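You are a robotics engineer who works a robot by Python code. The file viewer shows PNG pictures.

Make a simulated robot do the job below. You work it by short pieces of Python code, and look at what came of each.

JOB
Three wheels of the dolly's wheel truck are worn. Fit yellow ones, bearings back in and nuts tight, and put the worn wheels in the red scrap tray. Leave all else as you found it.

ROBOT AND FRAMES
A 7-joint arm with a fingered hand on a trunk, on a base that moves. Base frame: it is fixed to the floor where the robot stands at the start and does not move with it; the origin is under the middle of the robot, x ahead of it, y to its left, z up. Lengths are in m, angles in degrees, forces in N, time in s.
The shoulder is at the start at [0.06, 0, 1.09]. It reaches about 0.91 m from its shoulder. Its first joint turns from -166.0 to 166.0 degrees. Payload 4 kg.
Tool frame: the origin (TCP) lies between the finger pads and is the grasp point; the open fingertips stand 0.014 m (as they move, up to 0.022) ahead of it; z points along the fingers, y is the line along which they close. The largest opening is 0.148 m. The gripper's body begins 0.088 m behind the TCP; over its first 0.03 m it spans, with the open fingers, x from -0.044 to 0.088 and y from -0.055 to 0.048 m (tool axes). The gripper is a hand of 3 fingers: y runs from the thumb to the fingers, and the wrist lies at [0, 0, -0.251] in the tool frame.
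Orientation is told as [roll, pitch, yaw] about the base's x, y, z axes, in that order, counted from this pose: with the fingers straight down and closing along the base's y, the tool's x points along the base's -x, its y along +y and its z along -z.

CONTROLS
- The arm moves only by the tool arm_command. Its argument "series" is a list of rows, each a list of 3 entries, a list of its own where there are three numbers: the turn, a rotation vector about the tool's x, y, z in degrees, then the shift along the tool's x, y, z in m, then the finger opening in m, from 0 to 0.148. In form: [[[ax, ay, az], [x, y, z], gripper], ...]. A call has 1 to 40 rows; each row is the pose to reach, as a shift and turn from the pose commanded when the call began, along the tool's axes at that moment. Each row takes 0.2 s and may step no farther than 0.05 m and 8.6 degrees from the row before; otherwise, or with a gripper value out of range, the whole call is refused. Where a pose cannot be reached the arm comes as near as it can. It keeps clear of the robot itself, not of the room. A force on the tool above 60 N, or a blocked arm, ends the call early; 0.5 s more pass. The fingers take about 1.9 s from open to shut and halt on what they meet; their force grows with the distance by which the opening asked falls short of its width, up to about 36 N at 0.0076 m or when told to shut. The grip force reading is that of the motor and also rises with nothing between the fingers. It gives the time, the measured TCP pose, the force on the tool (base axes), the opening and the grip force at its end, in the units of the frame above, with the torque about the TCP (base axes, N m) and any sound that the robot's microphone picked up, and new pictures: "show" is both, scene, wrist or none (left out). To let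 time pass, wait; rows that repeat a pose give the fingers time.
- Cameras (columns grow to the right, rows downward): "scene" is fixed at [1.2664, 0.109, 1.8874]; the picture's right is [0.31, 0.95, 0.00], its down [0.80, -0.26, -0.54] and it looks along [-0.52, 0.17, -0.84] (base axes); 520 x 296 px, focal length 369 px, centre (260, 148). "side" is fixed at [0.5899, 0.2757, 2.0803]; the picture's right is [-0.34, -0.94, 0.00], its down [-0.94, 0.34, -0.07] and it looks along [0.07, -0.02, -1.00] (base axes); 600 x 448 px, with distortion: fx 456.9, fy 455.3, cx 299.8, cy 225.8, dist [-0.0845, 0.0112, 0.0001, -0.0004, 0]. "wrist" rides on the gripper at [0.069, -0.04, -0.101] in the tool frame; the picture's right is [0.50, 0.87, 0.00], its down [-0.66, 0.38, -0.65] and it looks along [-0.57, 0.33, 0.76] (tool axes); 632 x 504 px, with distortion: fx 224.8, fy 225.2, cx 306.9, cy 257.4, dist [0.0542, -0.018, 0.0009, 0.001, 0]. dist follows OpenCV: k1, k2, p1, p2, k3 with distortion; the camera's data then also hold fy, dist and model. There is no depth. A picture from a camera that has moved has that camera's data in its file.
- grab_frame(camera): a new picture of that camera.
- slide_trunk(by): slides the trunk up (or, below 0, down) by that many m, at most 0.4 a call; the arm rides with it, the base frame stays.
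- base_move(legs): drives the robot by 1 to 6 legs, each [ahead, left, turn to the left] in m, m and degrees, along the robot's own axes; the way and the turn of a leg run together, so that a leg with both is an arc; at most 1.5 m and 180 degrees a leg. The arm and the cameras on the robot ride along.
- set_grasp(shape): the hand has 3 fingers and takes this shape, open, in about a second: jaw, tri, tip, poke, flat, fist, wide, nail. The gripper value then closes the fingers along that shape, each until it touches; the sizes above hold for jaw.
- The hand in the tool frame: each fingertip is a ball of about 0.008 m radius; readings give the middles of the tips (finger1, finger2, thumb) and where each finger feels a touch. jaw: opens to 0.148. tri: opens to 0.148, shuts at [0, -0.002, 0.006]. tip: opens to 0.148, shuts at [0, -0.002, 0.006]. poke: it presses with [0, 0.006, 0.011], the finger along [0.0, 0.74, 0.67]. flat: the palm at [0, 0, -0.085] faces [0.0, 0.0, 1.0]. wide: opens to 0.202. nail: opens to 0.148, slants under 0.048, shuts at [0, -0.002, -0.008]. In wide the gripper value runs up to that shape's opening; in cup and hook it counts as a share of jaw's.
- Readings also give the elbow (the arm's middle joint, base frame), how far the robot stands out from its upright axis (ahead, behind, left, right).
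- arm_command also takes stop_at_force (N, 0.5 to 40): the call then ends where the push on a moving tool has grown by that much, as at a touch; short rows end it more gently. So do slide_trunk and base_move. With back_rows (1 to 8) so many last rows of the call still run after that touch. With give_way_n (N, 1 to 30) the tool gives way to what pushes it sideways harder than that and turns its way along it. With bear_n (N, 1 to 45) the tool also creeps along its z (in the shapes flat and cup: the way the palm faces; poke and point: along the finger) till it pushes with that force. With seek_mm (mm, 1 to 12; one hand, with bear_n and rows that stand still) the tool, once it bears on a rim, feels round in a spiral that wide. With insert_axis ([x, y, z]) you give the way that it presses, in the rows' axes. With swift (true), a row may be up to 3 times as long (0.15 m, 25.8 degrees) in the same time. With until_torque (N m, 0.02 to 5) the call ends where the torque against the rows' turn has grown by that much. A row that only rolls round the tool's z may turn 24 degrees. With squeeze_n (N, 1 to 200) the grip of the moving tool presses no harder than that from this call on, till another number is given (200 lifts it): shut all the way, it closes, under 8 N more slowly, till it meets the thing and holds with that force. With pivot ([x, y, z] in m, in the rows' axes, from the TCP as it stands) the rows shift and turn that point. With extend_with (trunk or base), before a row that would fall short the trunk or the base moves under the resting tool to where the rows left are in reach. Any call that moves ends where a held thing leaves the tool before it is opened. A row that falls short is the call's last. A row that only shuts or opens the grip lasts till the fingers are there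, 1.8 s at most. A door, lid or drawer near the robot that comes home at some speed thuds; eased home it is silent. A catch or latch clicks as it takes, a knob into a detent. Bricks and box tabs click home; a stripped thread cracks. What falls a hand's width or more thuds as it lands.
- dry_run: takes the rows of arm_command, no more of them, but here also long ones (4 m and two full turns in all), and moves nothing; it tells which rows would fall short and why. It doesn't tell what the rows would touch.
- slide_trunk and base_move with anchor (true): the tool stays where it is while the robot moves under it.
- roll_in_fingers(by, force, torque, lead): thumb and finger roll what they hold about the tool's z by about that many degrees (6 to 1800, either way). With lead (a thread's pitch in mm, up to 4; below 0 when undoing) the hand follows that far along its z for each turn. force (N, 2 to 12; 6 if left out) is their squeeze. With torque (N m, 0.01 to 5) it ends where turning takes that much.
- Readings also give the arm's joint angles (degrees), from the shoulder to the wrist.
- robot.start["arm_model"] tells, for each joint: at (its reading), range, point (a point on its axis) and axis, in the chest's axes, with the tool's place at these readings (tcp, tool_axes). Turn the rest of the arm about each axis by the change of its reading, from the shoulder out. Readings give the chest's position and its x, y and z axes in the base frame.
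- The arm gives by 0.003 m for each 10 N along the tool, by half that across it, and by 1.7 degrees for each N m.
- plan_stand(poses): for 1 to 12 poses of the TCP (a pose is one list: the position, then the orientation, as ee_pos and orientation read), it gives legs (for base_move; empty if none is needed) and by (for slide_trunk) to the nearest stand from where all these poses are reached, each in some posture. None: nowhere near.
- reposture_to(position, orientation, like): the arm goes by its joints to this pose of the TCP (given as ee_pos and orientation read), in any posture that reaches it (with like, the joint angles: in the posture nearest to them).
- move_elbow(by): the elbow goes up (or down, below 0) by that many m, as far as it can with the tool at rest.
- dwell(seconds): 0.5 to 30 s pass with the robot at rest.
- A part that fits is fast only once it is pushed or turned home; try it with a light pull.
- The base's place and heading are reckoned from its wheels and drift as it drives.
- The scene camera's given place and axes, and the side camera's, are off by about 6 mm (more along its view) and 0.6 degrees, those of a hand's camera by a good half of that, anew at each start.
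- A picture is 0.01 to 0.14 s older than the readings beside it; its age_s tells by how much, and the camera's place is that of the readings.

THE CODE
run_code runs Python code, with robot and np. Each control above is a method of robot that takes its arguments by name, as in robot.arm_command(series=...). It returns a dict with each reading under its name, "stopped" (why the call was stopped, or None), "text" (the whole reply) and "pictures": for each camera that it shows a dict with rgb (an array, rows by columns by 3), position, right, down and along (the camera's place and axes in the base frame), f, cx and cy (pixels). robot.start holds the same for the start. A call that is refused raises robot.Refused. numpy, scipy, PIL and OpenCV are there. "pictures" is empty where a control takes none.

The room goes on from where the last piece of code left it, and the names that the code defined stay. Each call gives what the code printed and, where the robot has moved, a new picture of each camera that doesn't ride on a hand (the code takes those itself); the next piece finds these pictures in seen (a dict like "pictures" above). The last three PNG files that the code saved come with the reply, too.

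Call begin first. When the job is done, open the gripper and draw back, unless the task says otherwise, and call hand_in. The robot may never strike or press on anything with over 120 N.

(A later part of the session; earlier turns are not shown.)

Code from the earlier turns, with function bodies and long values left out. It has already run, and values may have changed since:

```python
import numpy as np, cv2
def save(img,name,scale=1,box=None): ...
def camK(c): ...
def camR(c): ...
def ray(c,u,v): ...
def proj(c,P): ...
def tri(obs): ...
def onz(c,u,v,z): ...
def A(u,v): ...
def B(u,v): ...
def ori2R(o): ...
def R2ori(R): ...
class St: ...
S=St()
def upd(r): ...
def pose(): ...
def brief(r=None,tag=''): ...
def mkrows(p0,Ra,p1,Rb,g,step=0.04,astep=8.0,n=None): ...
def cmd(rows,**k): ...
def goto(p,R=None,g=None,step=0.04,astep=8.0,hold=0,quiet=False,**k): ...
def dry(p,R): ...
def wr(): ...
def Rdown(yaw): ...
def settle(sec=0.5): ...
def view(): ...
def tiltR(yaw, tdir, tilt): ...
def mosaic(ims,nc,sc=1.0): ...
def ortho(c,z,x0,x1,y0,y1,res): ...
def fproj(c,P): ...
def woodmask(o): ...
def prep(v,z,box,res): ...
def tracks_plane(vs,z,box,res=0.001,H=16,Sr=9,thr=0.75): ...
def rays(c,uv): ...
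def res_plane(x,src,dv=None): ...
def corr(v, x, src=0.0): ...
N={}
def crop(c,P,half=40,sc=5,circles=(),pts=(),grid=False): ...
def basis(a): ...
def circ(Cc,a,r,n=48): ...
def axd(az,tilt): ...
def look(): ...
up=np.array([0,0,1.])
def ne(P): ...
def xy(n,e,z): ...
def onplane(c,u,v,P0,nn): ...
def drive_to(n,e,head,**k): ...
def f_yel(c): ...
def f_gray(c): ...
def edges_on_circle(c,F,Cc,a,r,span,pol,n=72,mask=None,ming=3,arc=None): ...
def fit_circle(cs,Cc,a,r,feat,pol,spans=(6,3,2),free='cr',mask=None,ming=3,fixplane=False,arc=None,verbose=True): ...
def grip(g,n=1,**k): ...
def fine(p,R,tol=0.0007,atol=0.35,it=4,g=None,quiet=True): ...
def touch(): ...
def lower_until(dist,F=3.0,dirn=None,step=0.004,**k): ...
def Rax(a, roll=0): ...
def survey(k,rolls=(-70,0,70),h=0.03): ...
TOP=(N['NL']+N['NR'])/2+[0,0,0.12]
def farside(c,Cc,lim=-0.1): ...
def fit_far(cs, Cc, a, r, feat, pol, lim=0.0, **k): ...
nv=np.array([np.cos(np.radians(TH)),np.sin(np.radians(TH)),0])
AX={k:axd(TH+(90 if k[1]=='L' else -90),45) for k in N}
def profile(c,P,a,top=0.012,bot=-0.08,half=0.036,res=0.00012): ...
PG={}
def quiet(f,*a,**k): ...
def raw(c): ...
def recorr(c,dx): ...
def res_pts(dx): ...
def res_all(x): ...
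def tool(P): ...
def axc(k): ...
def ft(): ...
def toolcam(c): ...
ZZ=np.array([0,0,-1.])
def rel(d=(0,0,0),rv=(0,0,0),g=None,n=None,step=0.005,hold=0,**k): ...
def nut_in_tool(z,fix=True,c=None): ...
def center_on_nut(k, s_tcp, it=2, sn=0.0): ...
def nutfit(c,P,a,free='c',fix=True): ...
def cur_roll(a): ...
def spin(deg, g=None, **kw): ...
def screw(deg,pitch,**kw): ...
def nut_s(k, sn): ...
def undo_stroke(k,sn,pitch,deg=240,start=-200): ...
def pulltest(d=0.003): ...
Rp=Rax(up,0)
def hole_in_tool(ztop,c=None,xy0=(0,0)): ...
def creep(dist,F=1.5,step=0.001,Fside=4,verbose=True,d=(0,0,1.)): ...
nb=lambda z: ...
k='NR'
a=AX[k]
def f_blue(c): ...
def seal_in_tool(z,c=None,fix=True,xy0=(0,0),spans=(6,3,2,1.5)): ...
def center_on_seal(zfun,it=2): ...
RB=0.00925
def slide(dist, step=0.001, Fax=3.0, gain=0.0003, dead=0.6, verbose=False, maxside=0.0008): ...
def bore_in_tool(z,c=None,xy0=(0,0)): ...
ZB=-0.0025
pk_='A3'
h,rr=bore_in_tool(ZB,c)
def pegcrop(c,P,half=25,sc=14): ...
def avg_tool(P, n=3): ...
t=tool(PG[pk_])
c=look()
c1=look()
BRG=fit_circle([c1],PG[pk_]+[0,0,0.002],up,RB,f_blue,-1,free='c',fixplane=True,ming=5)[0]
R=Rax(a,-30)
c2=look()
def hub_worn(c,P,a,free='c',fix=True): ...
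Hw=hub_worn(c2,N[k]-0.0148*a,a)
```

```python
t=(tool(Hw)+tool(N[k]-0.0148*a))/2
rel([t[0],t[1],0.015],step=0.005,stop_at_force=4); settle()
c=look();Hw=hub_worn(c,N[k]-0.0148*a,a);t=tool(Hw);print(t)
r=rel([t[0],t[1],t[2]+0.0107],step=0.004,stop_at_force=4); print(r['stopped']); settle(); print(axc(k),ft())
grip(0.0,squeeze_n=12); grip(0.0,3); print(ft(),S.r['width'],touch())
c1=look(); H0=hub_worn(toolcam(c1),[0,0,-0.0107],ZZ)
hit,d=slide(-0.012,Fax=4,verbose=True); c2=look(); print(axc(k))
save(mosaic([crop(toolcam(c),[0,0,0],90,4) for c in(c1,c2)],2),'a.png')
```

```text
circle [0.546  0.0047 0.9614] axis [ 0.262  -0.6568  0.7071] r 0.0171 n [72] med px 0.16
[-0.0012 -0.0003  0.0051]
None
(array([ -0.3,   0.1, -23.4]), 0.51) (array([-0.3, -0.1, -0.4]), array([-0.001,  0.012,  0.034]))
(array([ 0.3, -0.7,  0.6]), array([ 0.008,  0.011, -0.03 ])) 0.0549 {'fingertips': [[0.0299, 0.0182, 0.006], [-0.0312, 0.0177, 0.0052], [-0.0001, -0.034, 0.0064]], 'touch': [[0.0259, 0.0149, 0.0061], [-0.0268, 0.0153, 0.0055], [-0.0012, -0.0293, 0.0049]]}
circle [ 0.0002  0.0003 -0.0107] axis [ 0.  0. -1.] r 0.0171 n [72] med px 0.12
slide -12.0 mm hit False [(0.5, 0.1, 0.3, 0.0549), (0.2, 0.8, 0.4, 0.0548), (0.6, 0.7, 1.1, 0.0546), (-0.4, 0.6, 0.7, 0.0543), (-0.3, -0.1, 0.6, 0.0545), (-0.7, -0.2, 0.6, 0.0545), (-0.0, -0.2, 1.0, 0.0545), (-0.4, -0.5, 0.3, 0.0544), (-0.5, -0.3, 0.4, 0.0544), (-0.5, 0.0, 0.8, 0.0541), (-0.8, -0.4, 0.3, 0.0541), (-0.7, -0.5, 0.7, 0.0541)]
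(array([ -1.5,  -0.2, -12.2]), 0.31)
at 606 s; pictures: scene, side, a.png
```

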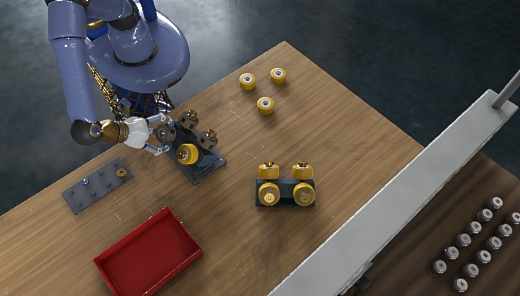

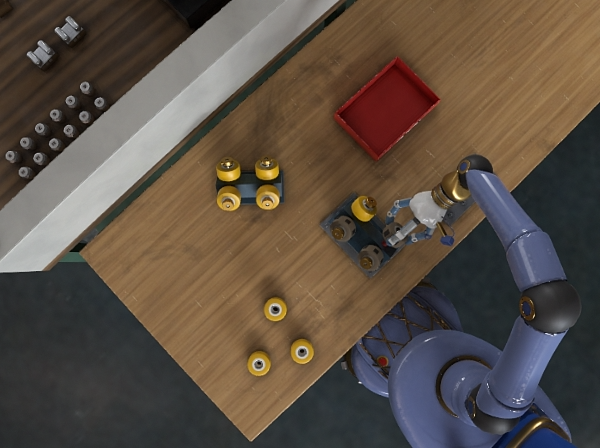

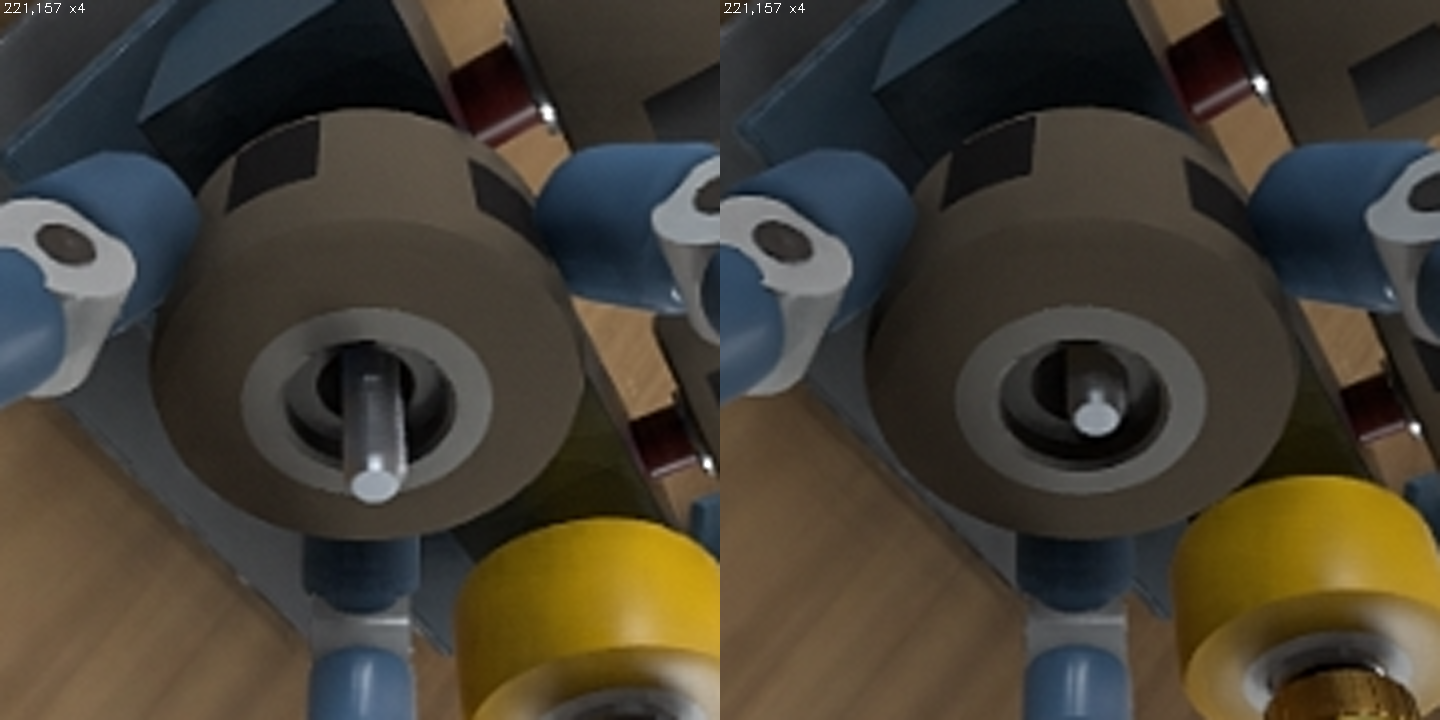

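```python
rel([0.0007,0.001,0],hold=3)
hit,d=slide(-0.032,step=0.004,Fax=4,dead=1.5,verbose=True); c1=look(); print(axc(k))
save(crop(toolcam(c1),[0,0,0.03],90,6),'a.png')
```

```text
slide -32.0 mm hit False [(-0.5, -0.4, 0.4, 0.0541), (-0.6, -0.5, 0.8, 0.0541), (-0.3, -0.5, 0.8, 0.0541), (-0.3, -0.3, 0.2, 0.0541), (-0.5, 0.0, 0.9, 0.0541), (-0.6, -0.4, 0.6, 0.0541), (-0.7, -0.2, 0.5, 0.0545), (-0.4, -0.4, 0.5, 0.0545)]
(array([ 0.7,  0. , 19.9]), 0.31)
at 614 s; pictures: scene, side, a.png
```

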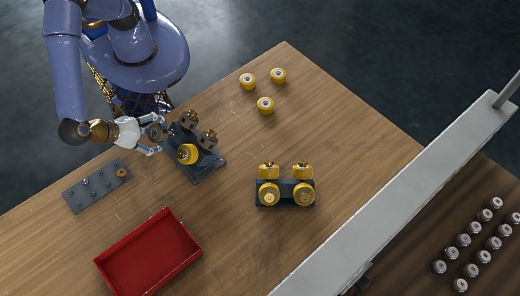

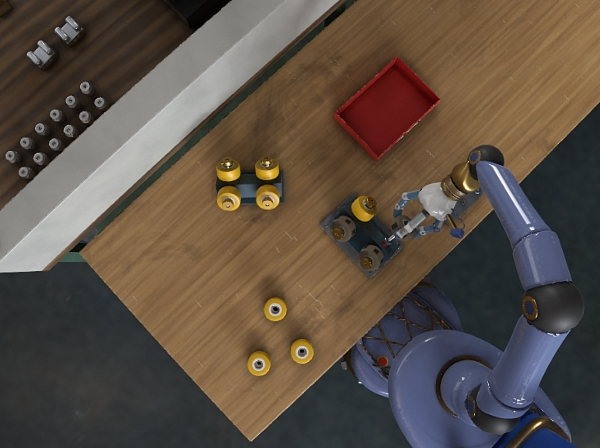

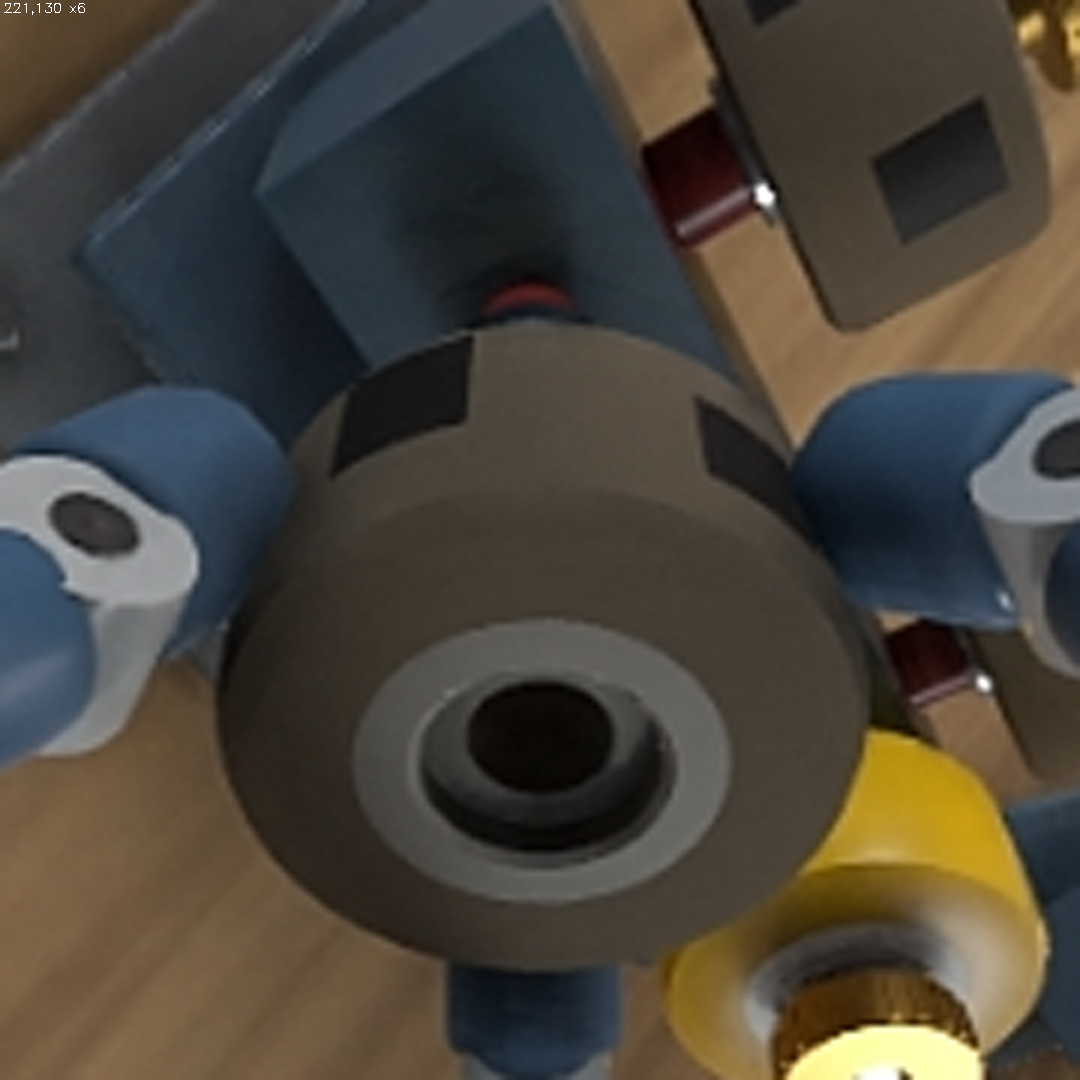

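```python
rel([0,0,-0.02],step=0.004,stop_at_force=4); rel([0,0,-0.03],step=0.01)
p,_=pose(); goto(p+0.035*nv*-1,R,quiet=True); c0=look()
goto(xy(0.56,-0.36,1.06),Rax(up,0),quiet=True)
TV=[]
for p,ro in [(xy(0.62,-0.36,1.02),0),(xy(0.56,-0.48,1.02),0),(xy(0.64,-0.30,1.05),-50)]:
    goto(p,Rax(up,ro),quiet=True); TV.append(look()); print(ne(pose()[0]),S.r['joint angles'])
save(crop(c0,N[k]-0.03*a,60,6),'a.png'); save(mosaic(TV,3),'b.png')
```

```text
[ 0.62   -0.359   1.0211] [34.7, 48.1, 6.7, 51.5, -4.8, 80.8, -87.1]
[ 0.5598 -0.4805  1.0212] [46.1, 54.1, 5.8, 40.3, -5.0, 85.6, -100.0]
[ 0.64   -0.2985  1.0479] [25.0, 45.2, -1.6, 51.8, 1.5, 83.2, -34.5]
at 627 s; pictures: scene, side, a.png, b.png
```

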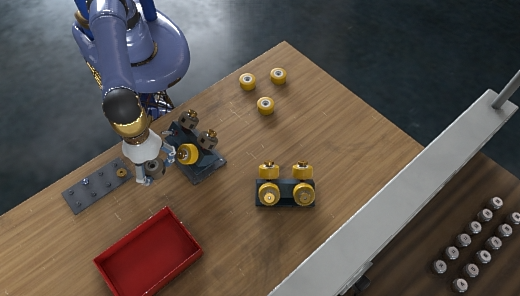

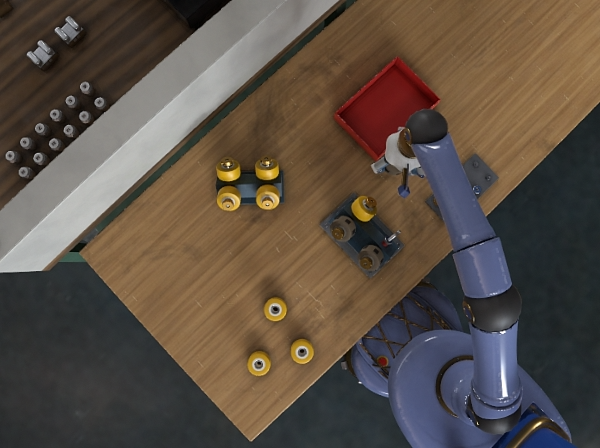

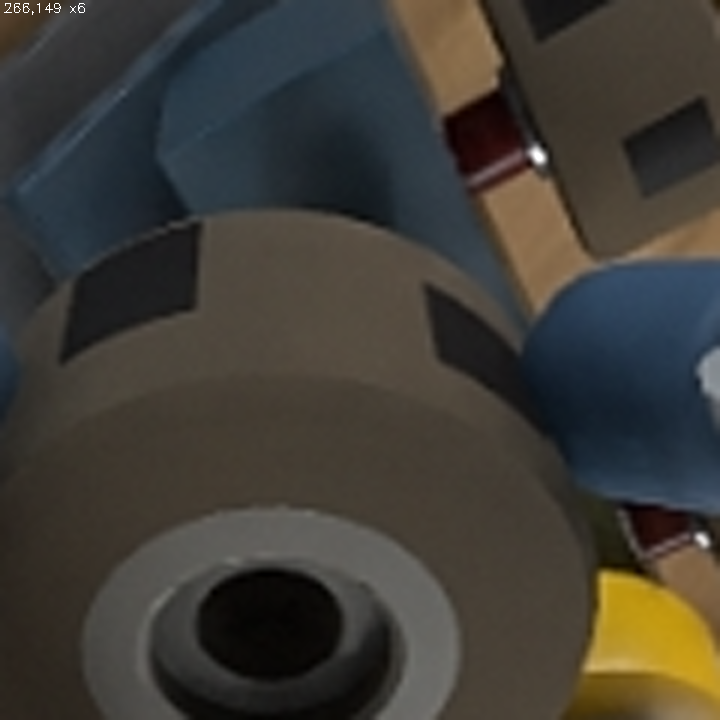

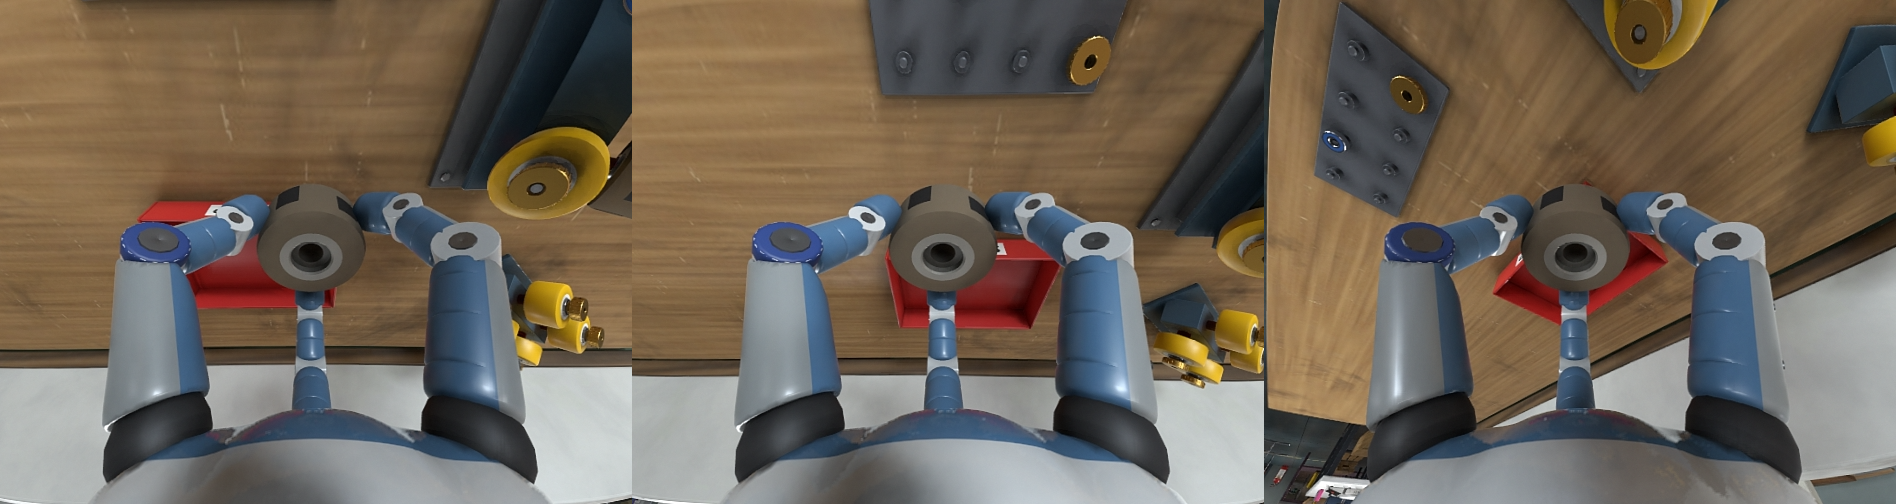

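```python
for nm,l in [('farleft',[(0,334,307),(1,400,328),(2,404,259)]),('nearright',[(0,138,221),(2,229,291)])]:
    P,e=tri([(TV[i],u,v) for i,u,v in l]);print(nm,ne(P),e)
print(ne(onz(TV[0],153,202,0.849)),ne(onz(TV[1],268,327,0.90)),ne(onz(TV[1],428,259,0.90)),ne(onz(TV[0],138,221,0.90)))
SH=xy(0.097,-0.07,0)
def lean(P,deg,roll=0):
    d=SH-np.array(P); return Rax(axd(np.degrees(np.arctan2(d[1],d[0])),deg),roll)
for n_,e_ in[(0.735,-0.365),(0.745,-0.435),(0.80,-0.37),(0.735,-0.50)]:
    for dg in(10,15,20,25,30,35):
        P=xy(n_,e_,0.885); t=dry(P,lean(P,dg,-25))
        if t.startswith('every'): print(n_,e_,dg);break
```

```text
farleft [ 0.8457 -0.3168  0.8941] [0.0016, 0.0008, 0.0023]
nearright [ 0.6785 -0.5556  0.8928] [0.0027, 0.0027]
[ 0.6796 -0.5625  0.849 ] [ 0.8374 -0.555   0.9   ] [ 0.6753 -0.327   0.9   ] [ 0.6768 -0.5522  0.9   ]
0.735 -0.365 10
0.745 -0.435 20
0.8 -0.37 25
0.735 -0.5 25
at 627 s; pictures: scene, side
```

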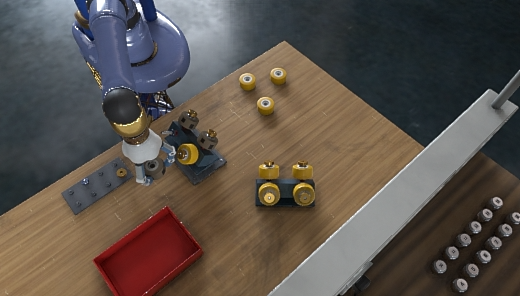

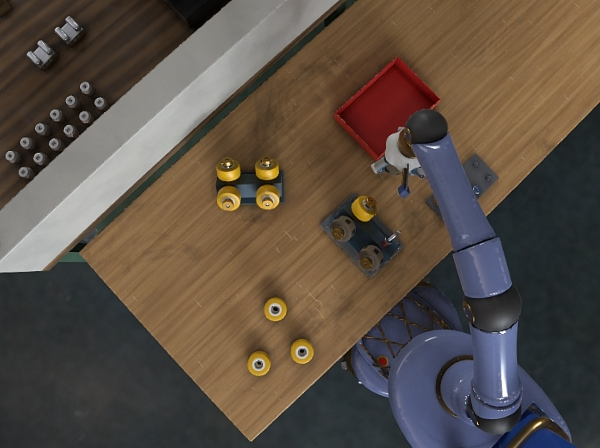

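```python
def set_down(P,R,open_to=0.08,zc=0.8725):
    P=np.array([P[0],P[1],zc])
    goto(P+[0,0,0.08],R,quiet=True); goto(P+[0,0,0.008],R,step=0.02,quiet=True); settle()
    hit,d=creep(0.014,0.5,Fside=3); grip(open_to); goto(pose()[0]+[0,0,0.09],R,step=0.03,quiet=True); return hit
WORN={'NR':xy(0.565,-0.50,0.883)}
print(dry(xy(0.565,-0.50,0.8725),Rax(up,-60)))
goto(xy(0.565,-0.50,1.0),Rax(up,-60),quiet=True)
set_down(WORN['NR'],Rax(up,-60)); c0=look()
goto(N[k]+a*0.07,Rax(a,-30),quiet=True)
XV=[]
for ro in(30,-60,-150):
    goto(N[k]+a*0.012,Rax(a,ro),quiet=True); XV.append(look())
IB,_,r_=fit_circle(XV,N[k]-a*0.0435,a,RB,f_blue,-1,spans=(4,2,1.5),ming=5); print((IB-N[k])@a,(IB-N[k])-a*((IB-N[k])@a))
save(mosaic([crop(c,N[k]-0.03*a,50,6,[(IB,a,r_),(N[k],a,0.0028)]) for c in XV],3),'a.png')
```

```text
every row is in reach
fingertips at the last pose, as now bent (base frame): [[0.714, -0.221, 0.868], [0.737, -0.278, 0.869], [0.677, -0.268, 0.869]]
creep 9 steps, hit True [(0.8753, -0.1, 0.1, 0.4), (0.8748, 0.1, 0.1, 1.0), (0.8739, 0.2, -0.2, 1.0), (0.873, 0.4, -0.1, 0.6), (0.8727, -0.2, 0.2, 0.3), (0.8723, 0.3, 0.4, -2.3)]
circle [0.5388 0.0234 0.9425] axis [ 0.262  -0.6568  0.7071] r 0.0095 n [60, 59, 59] med px 0.24
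-0.04243803753636056 [0.0006 0.0005 0.0002]
at 652 s; pictures: scene, side, a.png
```

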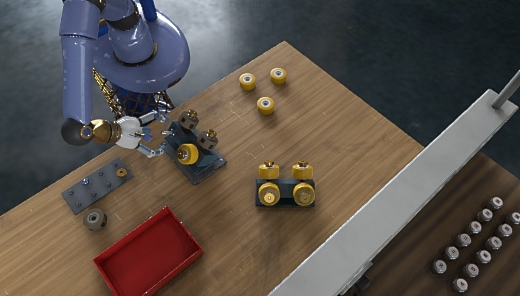

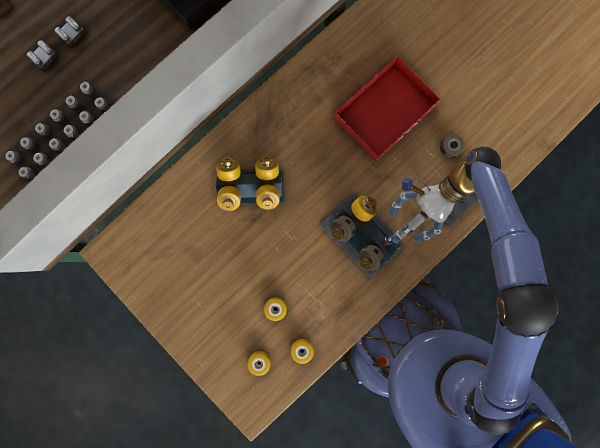

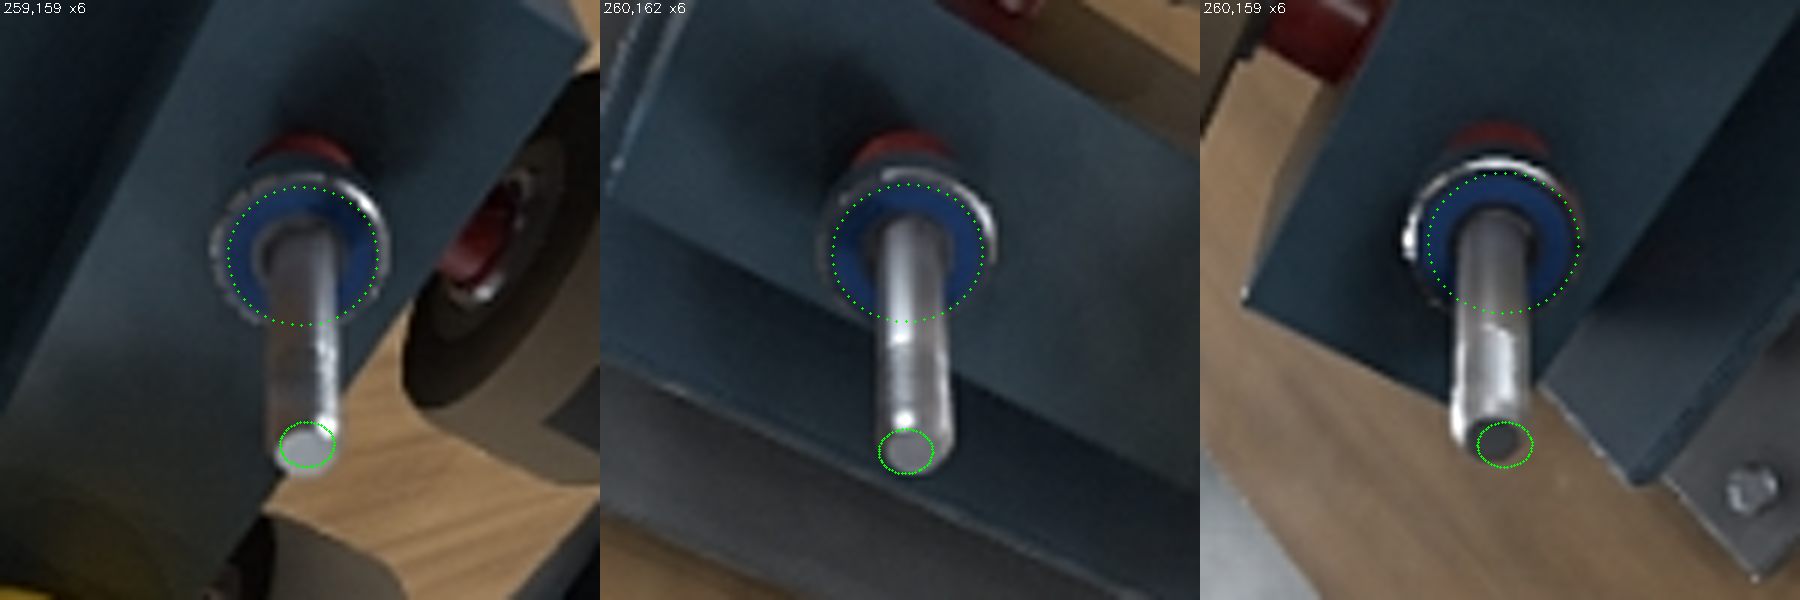

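```python
N['NR']=N['NR']+[0.0003,0.0005,0.0004]
goto(N[k]+a*0.07,Rax(a,-70),quiet=True)
goto(TOP,Rax(up,0),quiet=True)
goto(xy(0.52,0.17,1.03),Rax(up,20),quiet=True); c1=look()
goto(xy(0.52,0.21,1.00),Rax(up,80),quiet=True); c2=look()
save(mosaic([c1,c2],2,1.4),'a.png')
```

```text
at 663 s; pictures: scene, side, a.png
```

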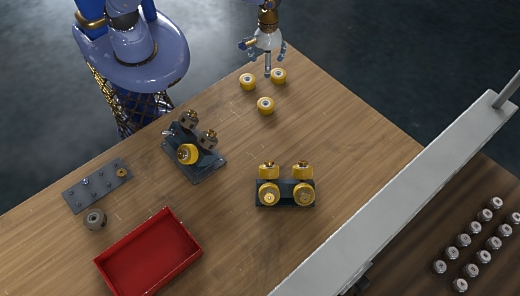

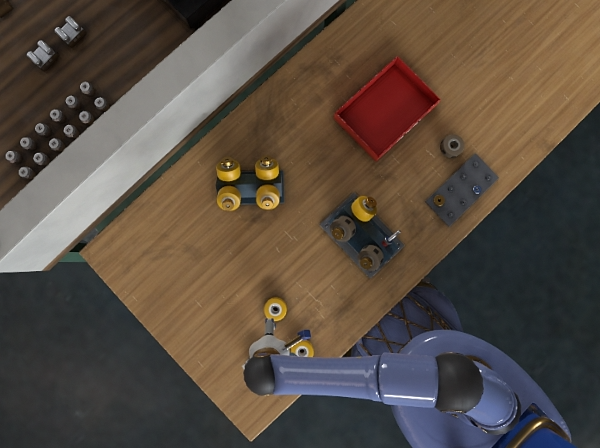

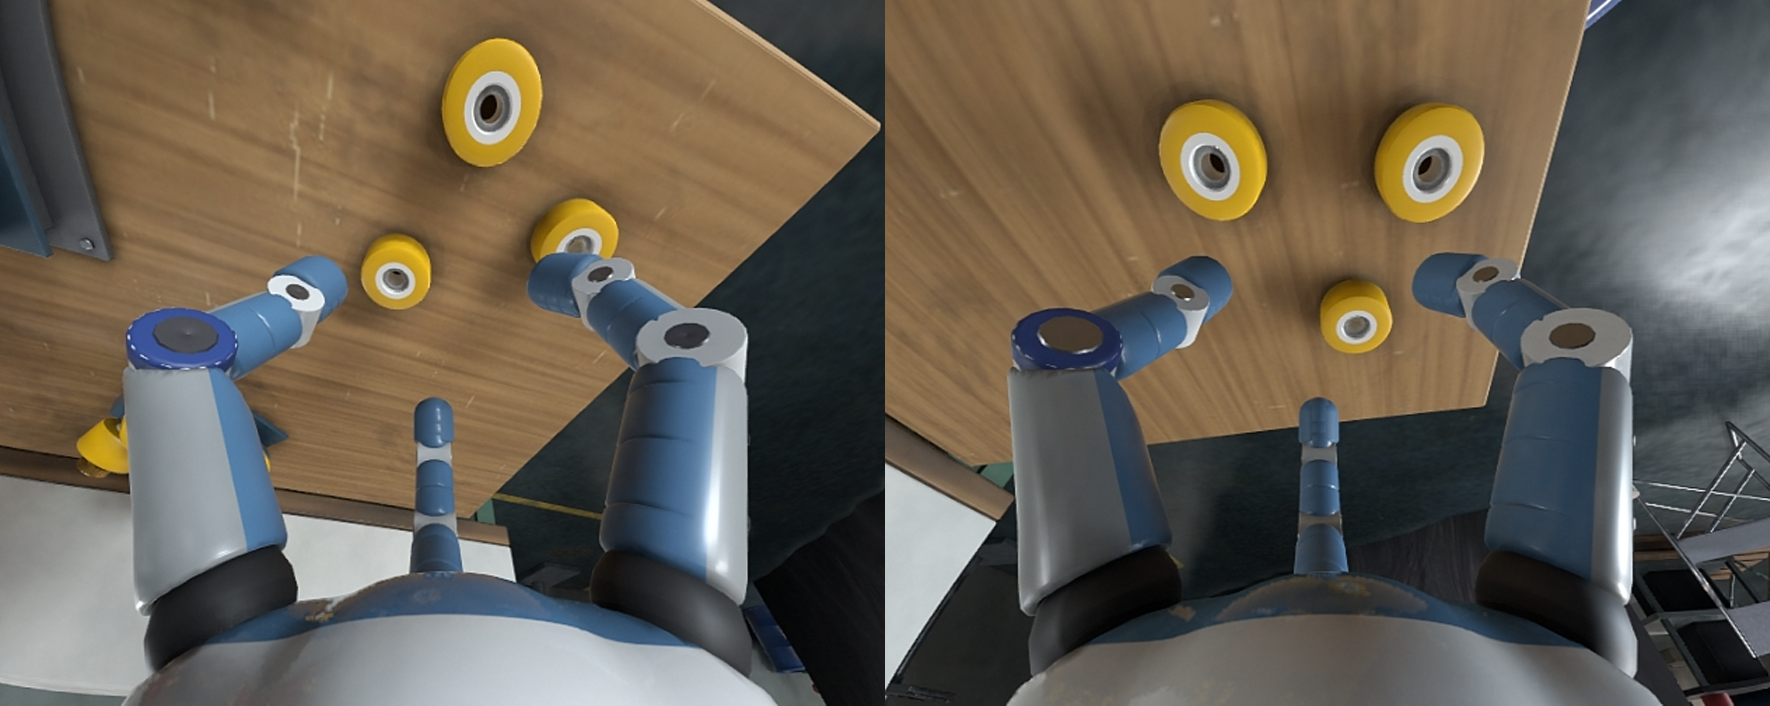

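```python
YW=[]
for l in [[(c1,352,76),(c2,391,120)],[(c1,283,199),(c2,232,119)],[(c2,337,233)]]:
    P=onz(*l[-1],0.883); P,_,_=fit_circle([x[0] for x in l],P,up,0.0171,f_yel,1,free='c',fixplane=len(l)==1); YW.append(P); print(ne(P))
def hub_in_tool(z,c=None,fix=True,xy0=(0,0),worn=False):
    c=toolcam(c or wr())
    if worn: return quiet(fit_circle,[c],[xy0[0],xy0[1],z],ZZ,0.0171,f_blue,-1,free='c',fixplane=fix,ming=1.5)[0]
    return quiet(fit_circle,[c],[xy0[0],xy0[1],z],ZZ,0.0171,f_yel,1,free='c',fixplane=fix)[0]
def pick_wheel(P,R,worn=False,sq=15):
    if S.r['shape']!='tri': upd(robot.set_grasp(shape='tri')); S.g=0.148
    grip(0.085)
    goto(P+[0,0,0.06],R,quiet=True); goto(P+[0,0,0.02],R,step=0.015,quiet=True); settle()
    for i in range(2):
        t=tool(P); q=hub_in_tool(t[2],xy0=t[:2],worn=worn); print('hub',np.round(q*1000,1),np.round(t*1000,1))
        assert np.linalg.norm(q-t)<0.008
        dz=0.014 if i==0 else q[2]+0.0105
        r=rel([q[0],q[1],dz],step=0.005,stop_at_force=4); assert not r['stopped'],r['stopped']; settle()
    grip(0.0,squeeze_n=sq); grip(0.0,3); zt=tool(P)[2]; print(ft(),S.r['width'],touch(),zt)
    assert 0.05<S.r['width']<0.06
    rel([0,0,-0.02],step=0.005); goto(pose()[0]+[0,0,0.08],R,quiet=True); c=look()
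    print('in hand',hub_in_tool(zt,c,worn=worn),hub_in_tool(zt,c,False,worn=worn),ft())
    return zt,c
zt,c=pick_wheel(YW[0],Rax(up,20))
Cc,ax_,_=fit_circle([toolcam(c)],hub_in_tool(zt,c),ZZ,0.0171,f_yel,1,free='ca')
save(crop(toolcam(c),[0,0,0],90,4,[(Cc,ax_,0.0171)]),'a.png')
```

```text
circle [0.347  0.333  0.8818] axis [0. 0. 1.] r 0.0171 n [72, 72] med px 0.38
[0.4457 0.1807 0.8818]
circle [0.4774 0.3567 0.8822] axis [0. 0. 1.] r 0.0171 n [72, 72] med px 0.28
[0.5756 0.1544 0.8822]
circle [0.3597 0.4497 0.883 ] axis [0. 0. 1.] r 0.0171 n [72] med px 0.04
[0.5007 0.2844 0.883 ]
hub [ 0.4  0.5 20.3] [ 0.9  0.5 20.3]
hub [-1.4 -0.1  6.5] [-0.2 -1.   6.5]
(array([-0.3, -0.1,  0.1]), array([ 0.01 ,  0.002, -0.03 ])) 0.0549 {'fingertips': [[0.0304, 0.0188, 0.0067], [-0.0306, 0.0171, 0.0047], [0.0001, -0.0333, 0.0059]], 'touch': [[0.0265, 0.0164, 0.0064], [-0.0249, 0.0133, 0.0054], [0.0009, -0.0293, 0.0053]]} -0.010961448123198133
in hand [ 0.0006  0.001  -0.011 ] [ 0.002   0.0002 -0.0132] (array([-0.1, -0.2,  0.8]), array([ 0.006,  0.022, -0.01 ]))
circle [ 0.0017  0.0003 -0.0128] axis [ 0.0074 -0.007  -0.9999] r 0.0171 n [72] med px 0.03
at 675 s; pictures: scene, side, a.png
```

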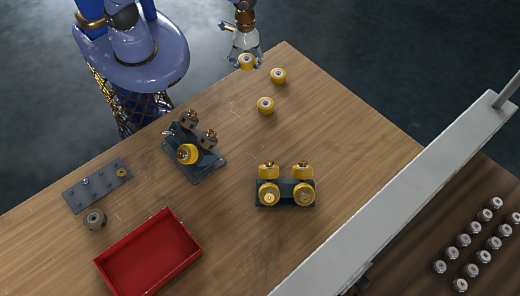

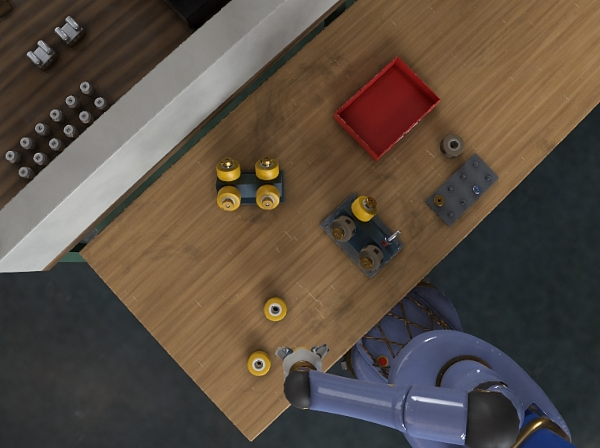

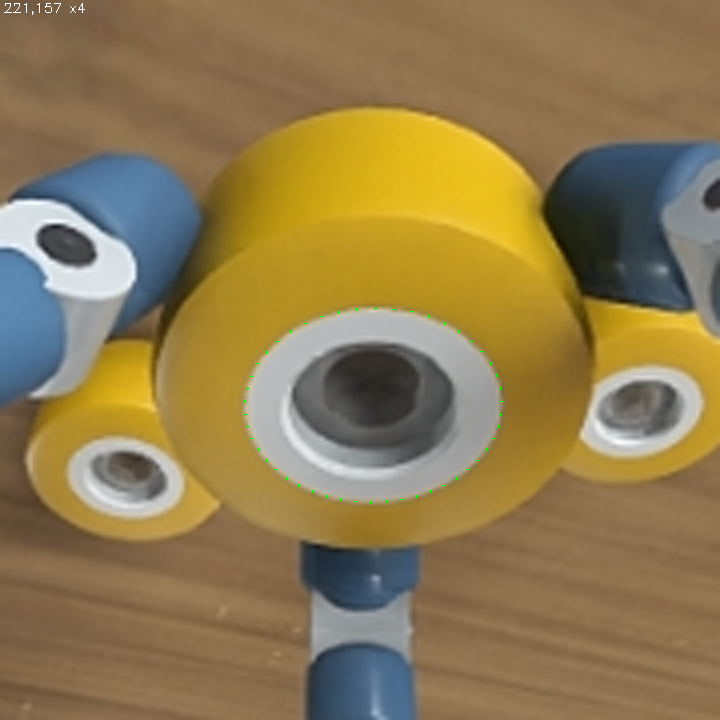

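```python
R=Rax(a,-30)
goto(TOP+[0,0,0.02],Rax(up,0),quiet=True)
goto(N[k]+a*0.085,R,quiet=True)
hW=(hub_in_tool(zt)+hub_in_tool(zt,fix=False))/2; print(hW)
goto(N[k]+a*0.04-R@np.r_[hW[:2],0],R,step=0.015,quiet=True); settle()
ts=[tool(N[k])]
for i in range(2):
    rel([0,0,0.004],hold=2); ts.append(tool(N[k]))
print(np.round(np.array(ts)*1000,1)); t=np.mean(ts,0)
rel([t[0]-hW[0],t[1]-hW[1],0],hold=3); print(ft())
hit,d=slide(0.045,step=0.003,Fax=1.5,dead=1.5,verbose=True); c=look(); print(axc(k),tool(N[k]))
def tipview(c,k,hW):
    p,Rr=pose(); Hh=p+Rr@hW
    return crop(c,Hh,45,9,[(Hh,-Rr[:,2],0.0171),(N[k],AX[k],0.0028,(255,0,0))])
save(tipview(c,k,hW),'a.png')
```

```text
[ 0.0016  0.0012 -0.012 ]
[[ 0.7 -0.7 39.2]
 [ 1.5 -1.3 35.3]
 [ 1.5  0.6 30.2]]
(array([-0.7, -0.4,  0.5]), array([ 0.014,  0.004, -0.028]))
slide 45.0 mm hit False [(-0.4, -0.4, 0.3, 0.0542), (-0.9, -0.4, 0.5, 0.0542), (-0.7, -0.4, 0.3, 0.0542), (-0.4, -0.3, 0.8, 0.0542), (-0.6, -0.5, 0.5, 0.0542), (-0.6, -0.0, 0.7, 0.0542), (-0.7, -0.5, 0.7, 0.0542), (-0.3, -0.3, 0.9, 0.0542), (-0.7, -0.6, 0.7, 0.0542), (-0.6, -0.3, 0.3, 0.0542), (-0.8, -0.6, 0.5, 0.0542), (-0.4, -0.4, 0.8, 0.0542), (-0.6, 0.0, 0.9, 0.0542), (-0.4, -0.5, 0.4, 0.0542), (-0.3, -0.2, 0.6, 0.0542)]
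(array([  0.1,  -2. , -13.1]), 0.33) [ 0.0018  0.0009 -0.0132]
at 698 s; pictures: scene, side, a.png
```

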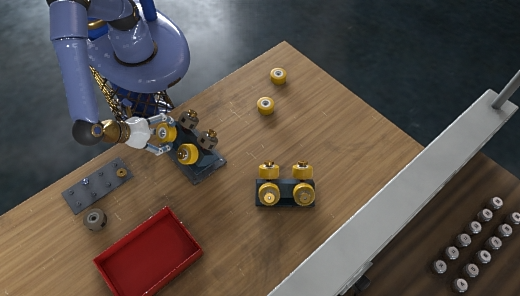

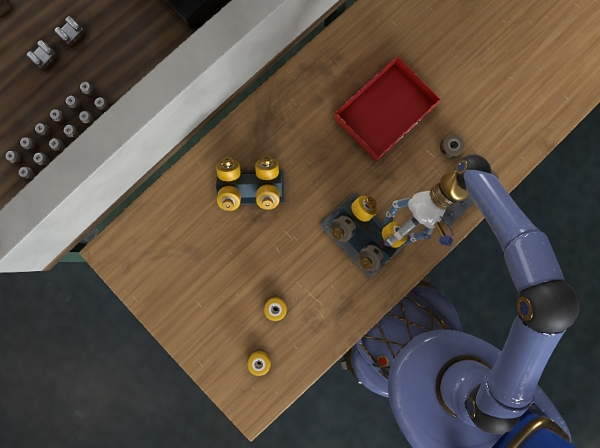

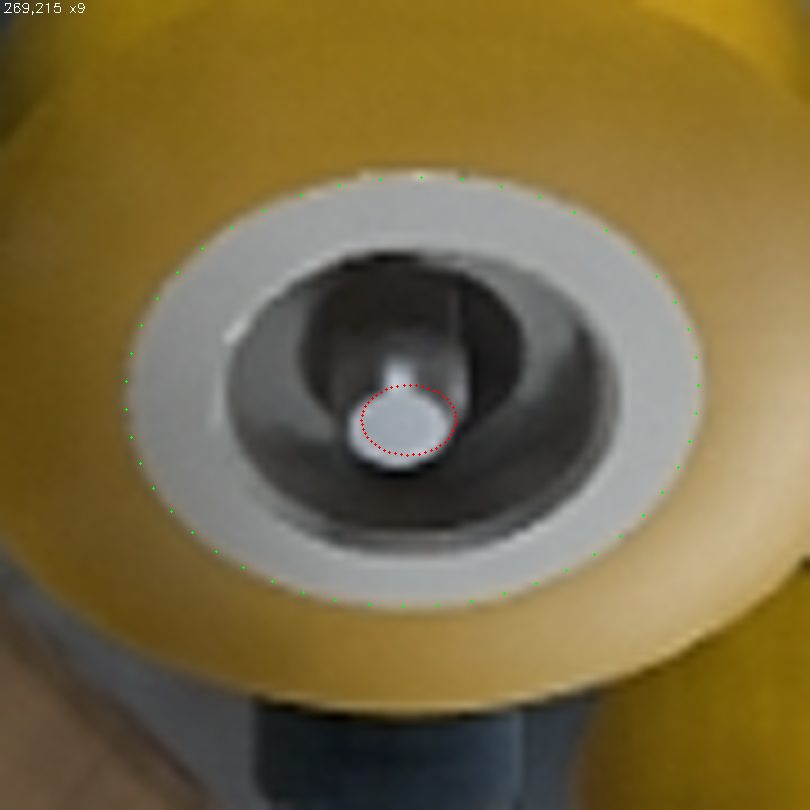

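```python
rel([-0.0005,-0.0005,0.003],hold=3)
hit,d=slide(0.014,step=0.001,Fax=3,dead=1.2,verbose=True); c=look(); print(axc(k),tool(N[k]))
hW2=hub_in_tool(hW[2],c);print(hW2,'hub s',(pose()[0]+pose()[1]@hW2-N[k])@a)
save(tipview(c,k,hW2),'a.png')
```

```text
slide 7.0 mm hit True [(-0.9, -0.4, 0.7, 0.0542), (-0.9, -0.3, 0.6, 0.0542), (-0.8, -0.5, 0.5, 0.0542), (-0.5, -0.7, 0.7, 0.0542), (0.2, 0.2, -1.8, 0.0546), (-0.6, -0.4, -2.6, 0.0546), (0.7, -0.5, -3.7, 0.0546)]
(array([  0.5,  -2.6, -22.5]), 0.02) [ 0.0025  0.0008 -0.0225]
[ 0.0007  0.0012 -0.012 ] hub s -0.010508846136016898
at 705 s; pictures: scene, side, a.png
```

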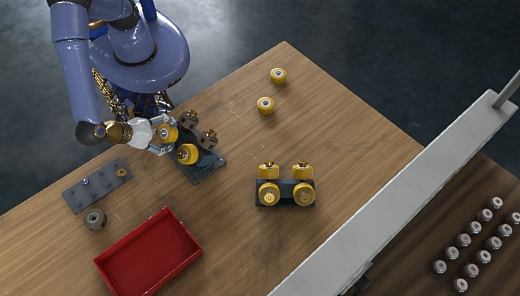

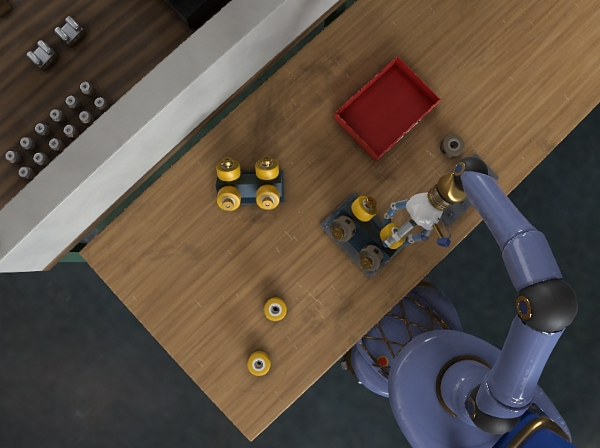

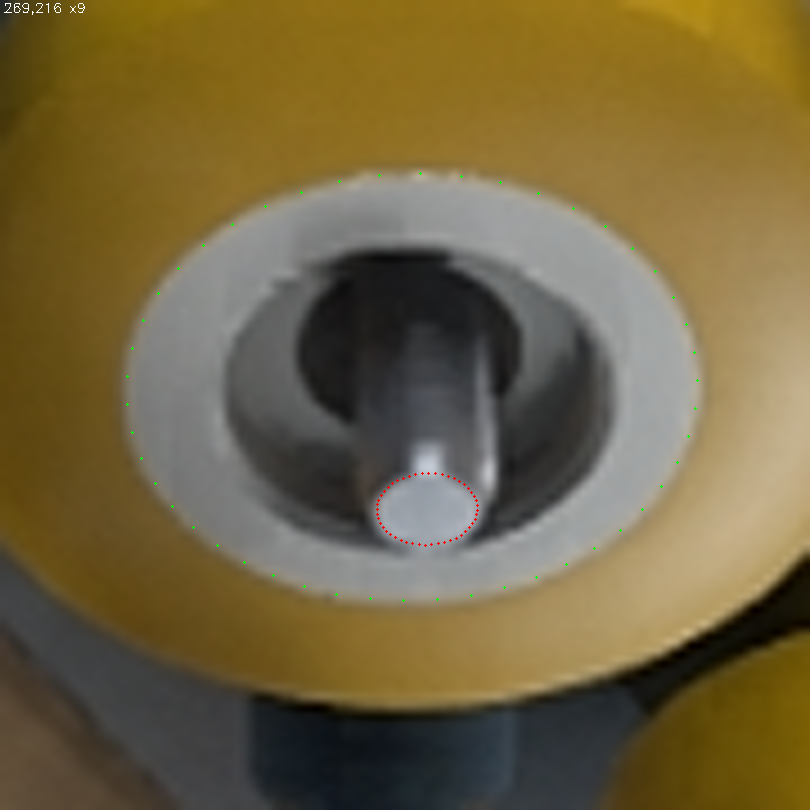

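```python
def slide(dist,step=0.001,Fax=3.0,gain=0.0003,dead=0.6,verbose=False,maxside=0.0008,mass=0.0):
    n=max(1,int(round(abs(dist)/step)));sg=np.sign(dist);log=[];hit=False
    bias=pose()[1].T@np.array([0,0,-mass])
    f=ft()[0]-bias if 'mean force' in S.r else np.zeros(3)
    for i in range(n):
        fs=f[:2].copy();m=np.linalg.norm(fs);lat=fs/m*min(maxside,gain*m) if m>dead else np.zeros(2)
        r=rel([lat[0],lat[1],sg*step],n=1,hold=3);f=np.round(ft()[0]-bias,1);log.append(tuple(float(x) for x in f))
        if r['stopped']: print('STOP',r['stopped']);hit=True;break
        if -sg*f[2]>Fax: hit=True;break
    print('slide',round(sg*(i+1)*step*1000,1),'mm hit',hit,log if verbose else log[-4:],'w',r['width'])
    return hit,(i+1)*step
def hub_s(k,c=None):
    h=hub_in_tool(hW[2],c); return h,(pose()[0]+pose()[1]@h-N[k])@AX[k]
rel([0,0,-0.003],hold=3); print(ft())
rel([0.0012,-0.0002,0],hold=3); c1=look(); print(tool(N[k]),hub_s(k,c1)); im1=tipview(c1,k,hub_s(k,c1)[0])
hit,d=slide(0.010,Fax=3.5,verbose=True,mass=0.85); c=look(); print(axc(k),tool(N[k]),hub_s(k,c))
save(mosaic([im1,tipview(c,k,hub_s(k,c)[0])],2),'a.png')
```

```text
(array([-0.8, -0.1,  0.6]), array([-0.032, -0.027,  0.015]))
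[-0.0001  0.0016 -0.0206] (array([ 0.0011,  0.0012, -0.012 ]), np.float64(-0.008683403914292225))
slide 8.0 mm hit True [(-0.3, -0.1, -0.0), (0.0, -0.2, -0.5), (-0.4, 0.2, -0.0), (0.0, 0.0, -0.0), (-0.1, 0.1, -0.3), (-0.3, 0.2, -0.7), (-0.4, -0.1, -2.7), (-0.5, 0.0, -4.5)] w 0.0544
(array([ -0.9,  -1.2, -27.4]), 0.19) [ 0.0005  0.0013 -0.0274] (array([ 0.0009,  0.0011, -0.012 ]), np.float64(-0.015431678084549379))
at 716 s; pictures: scene, side, a.png
```

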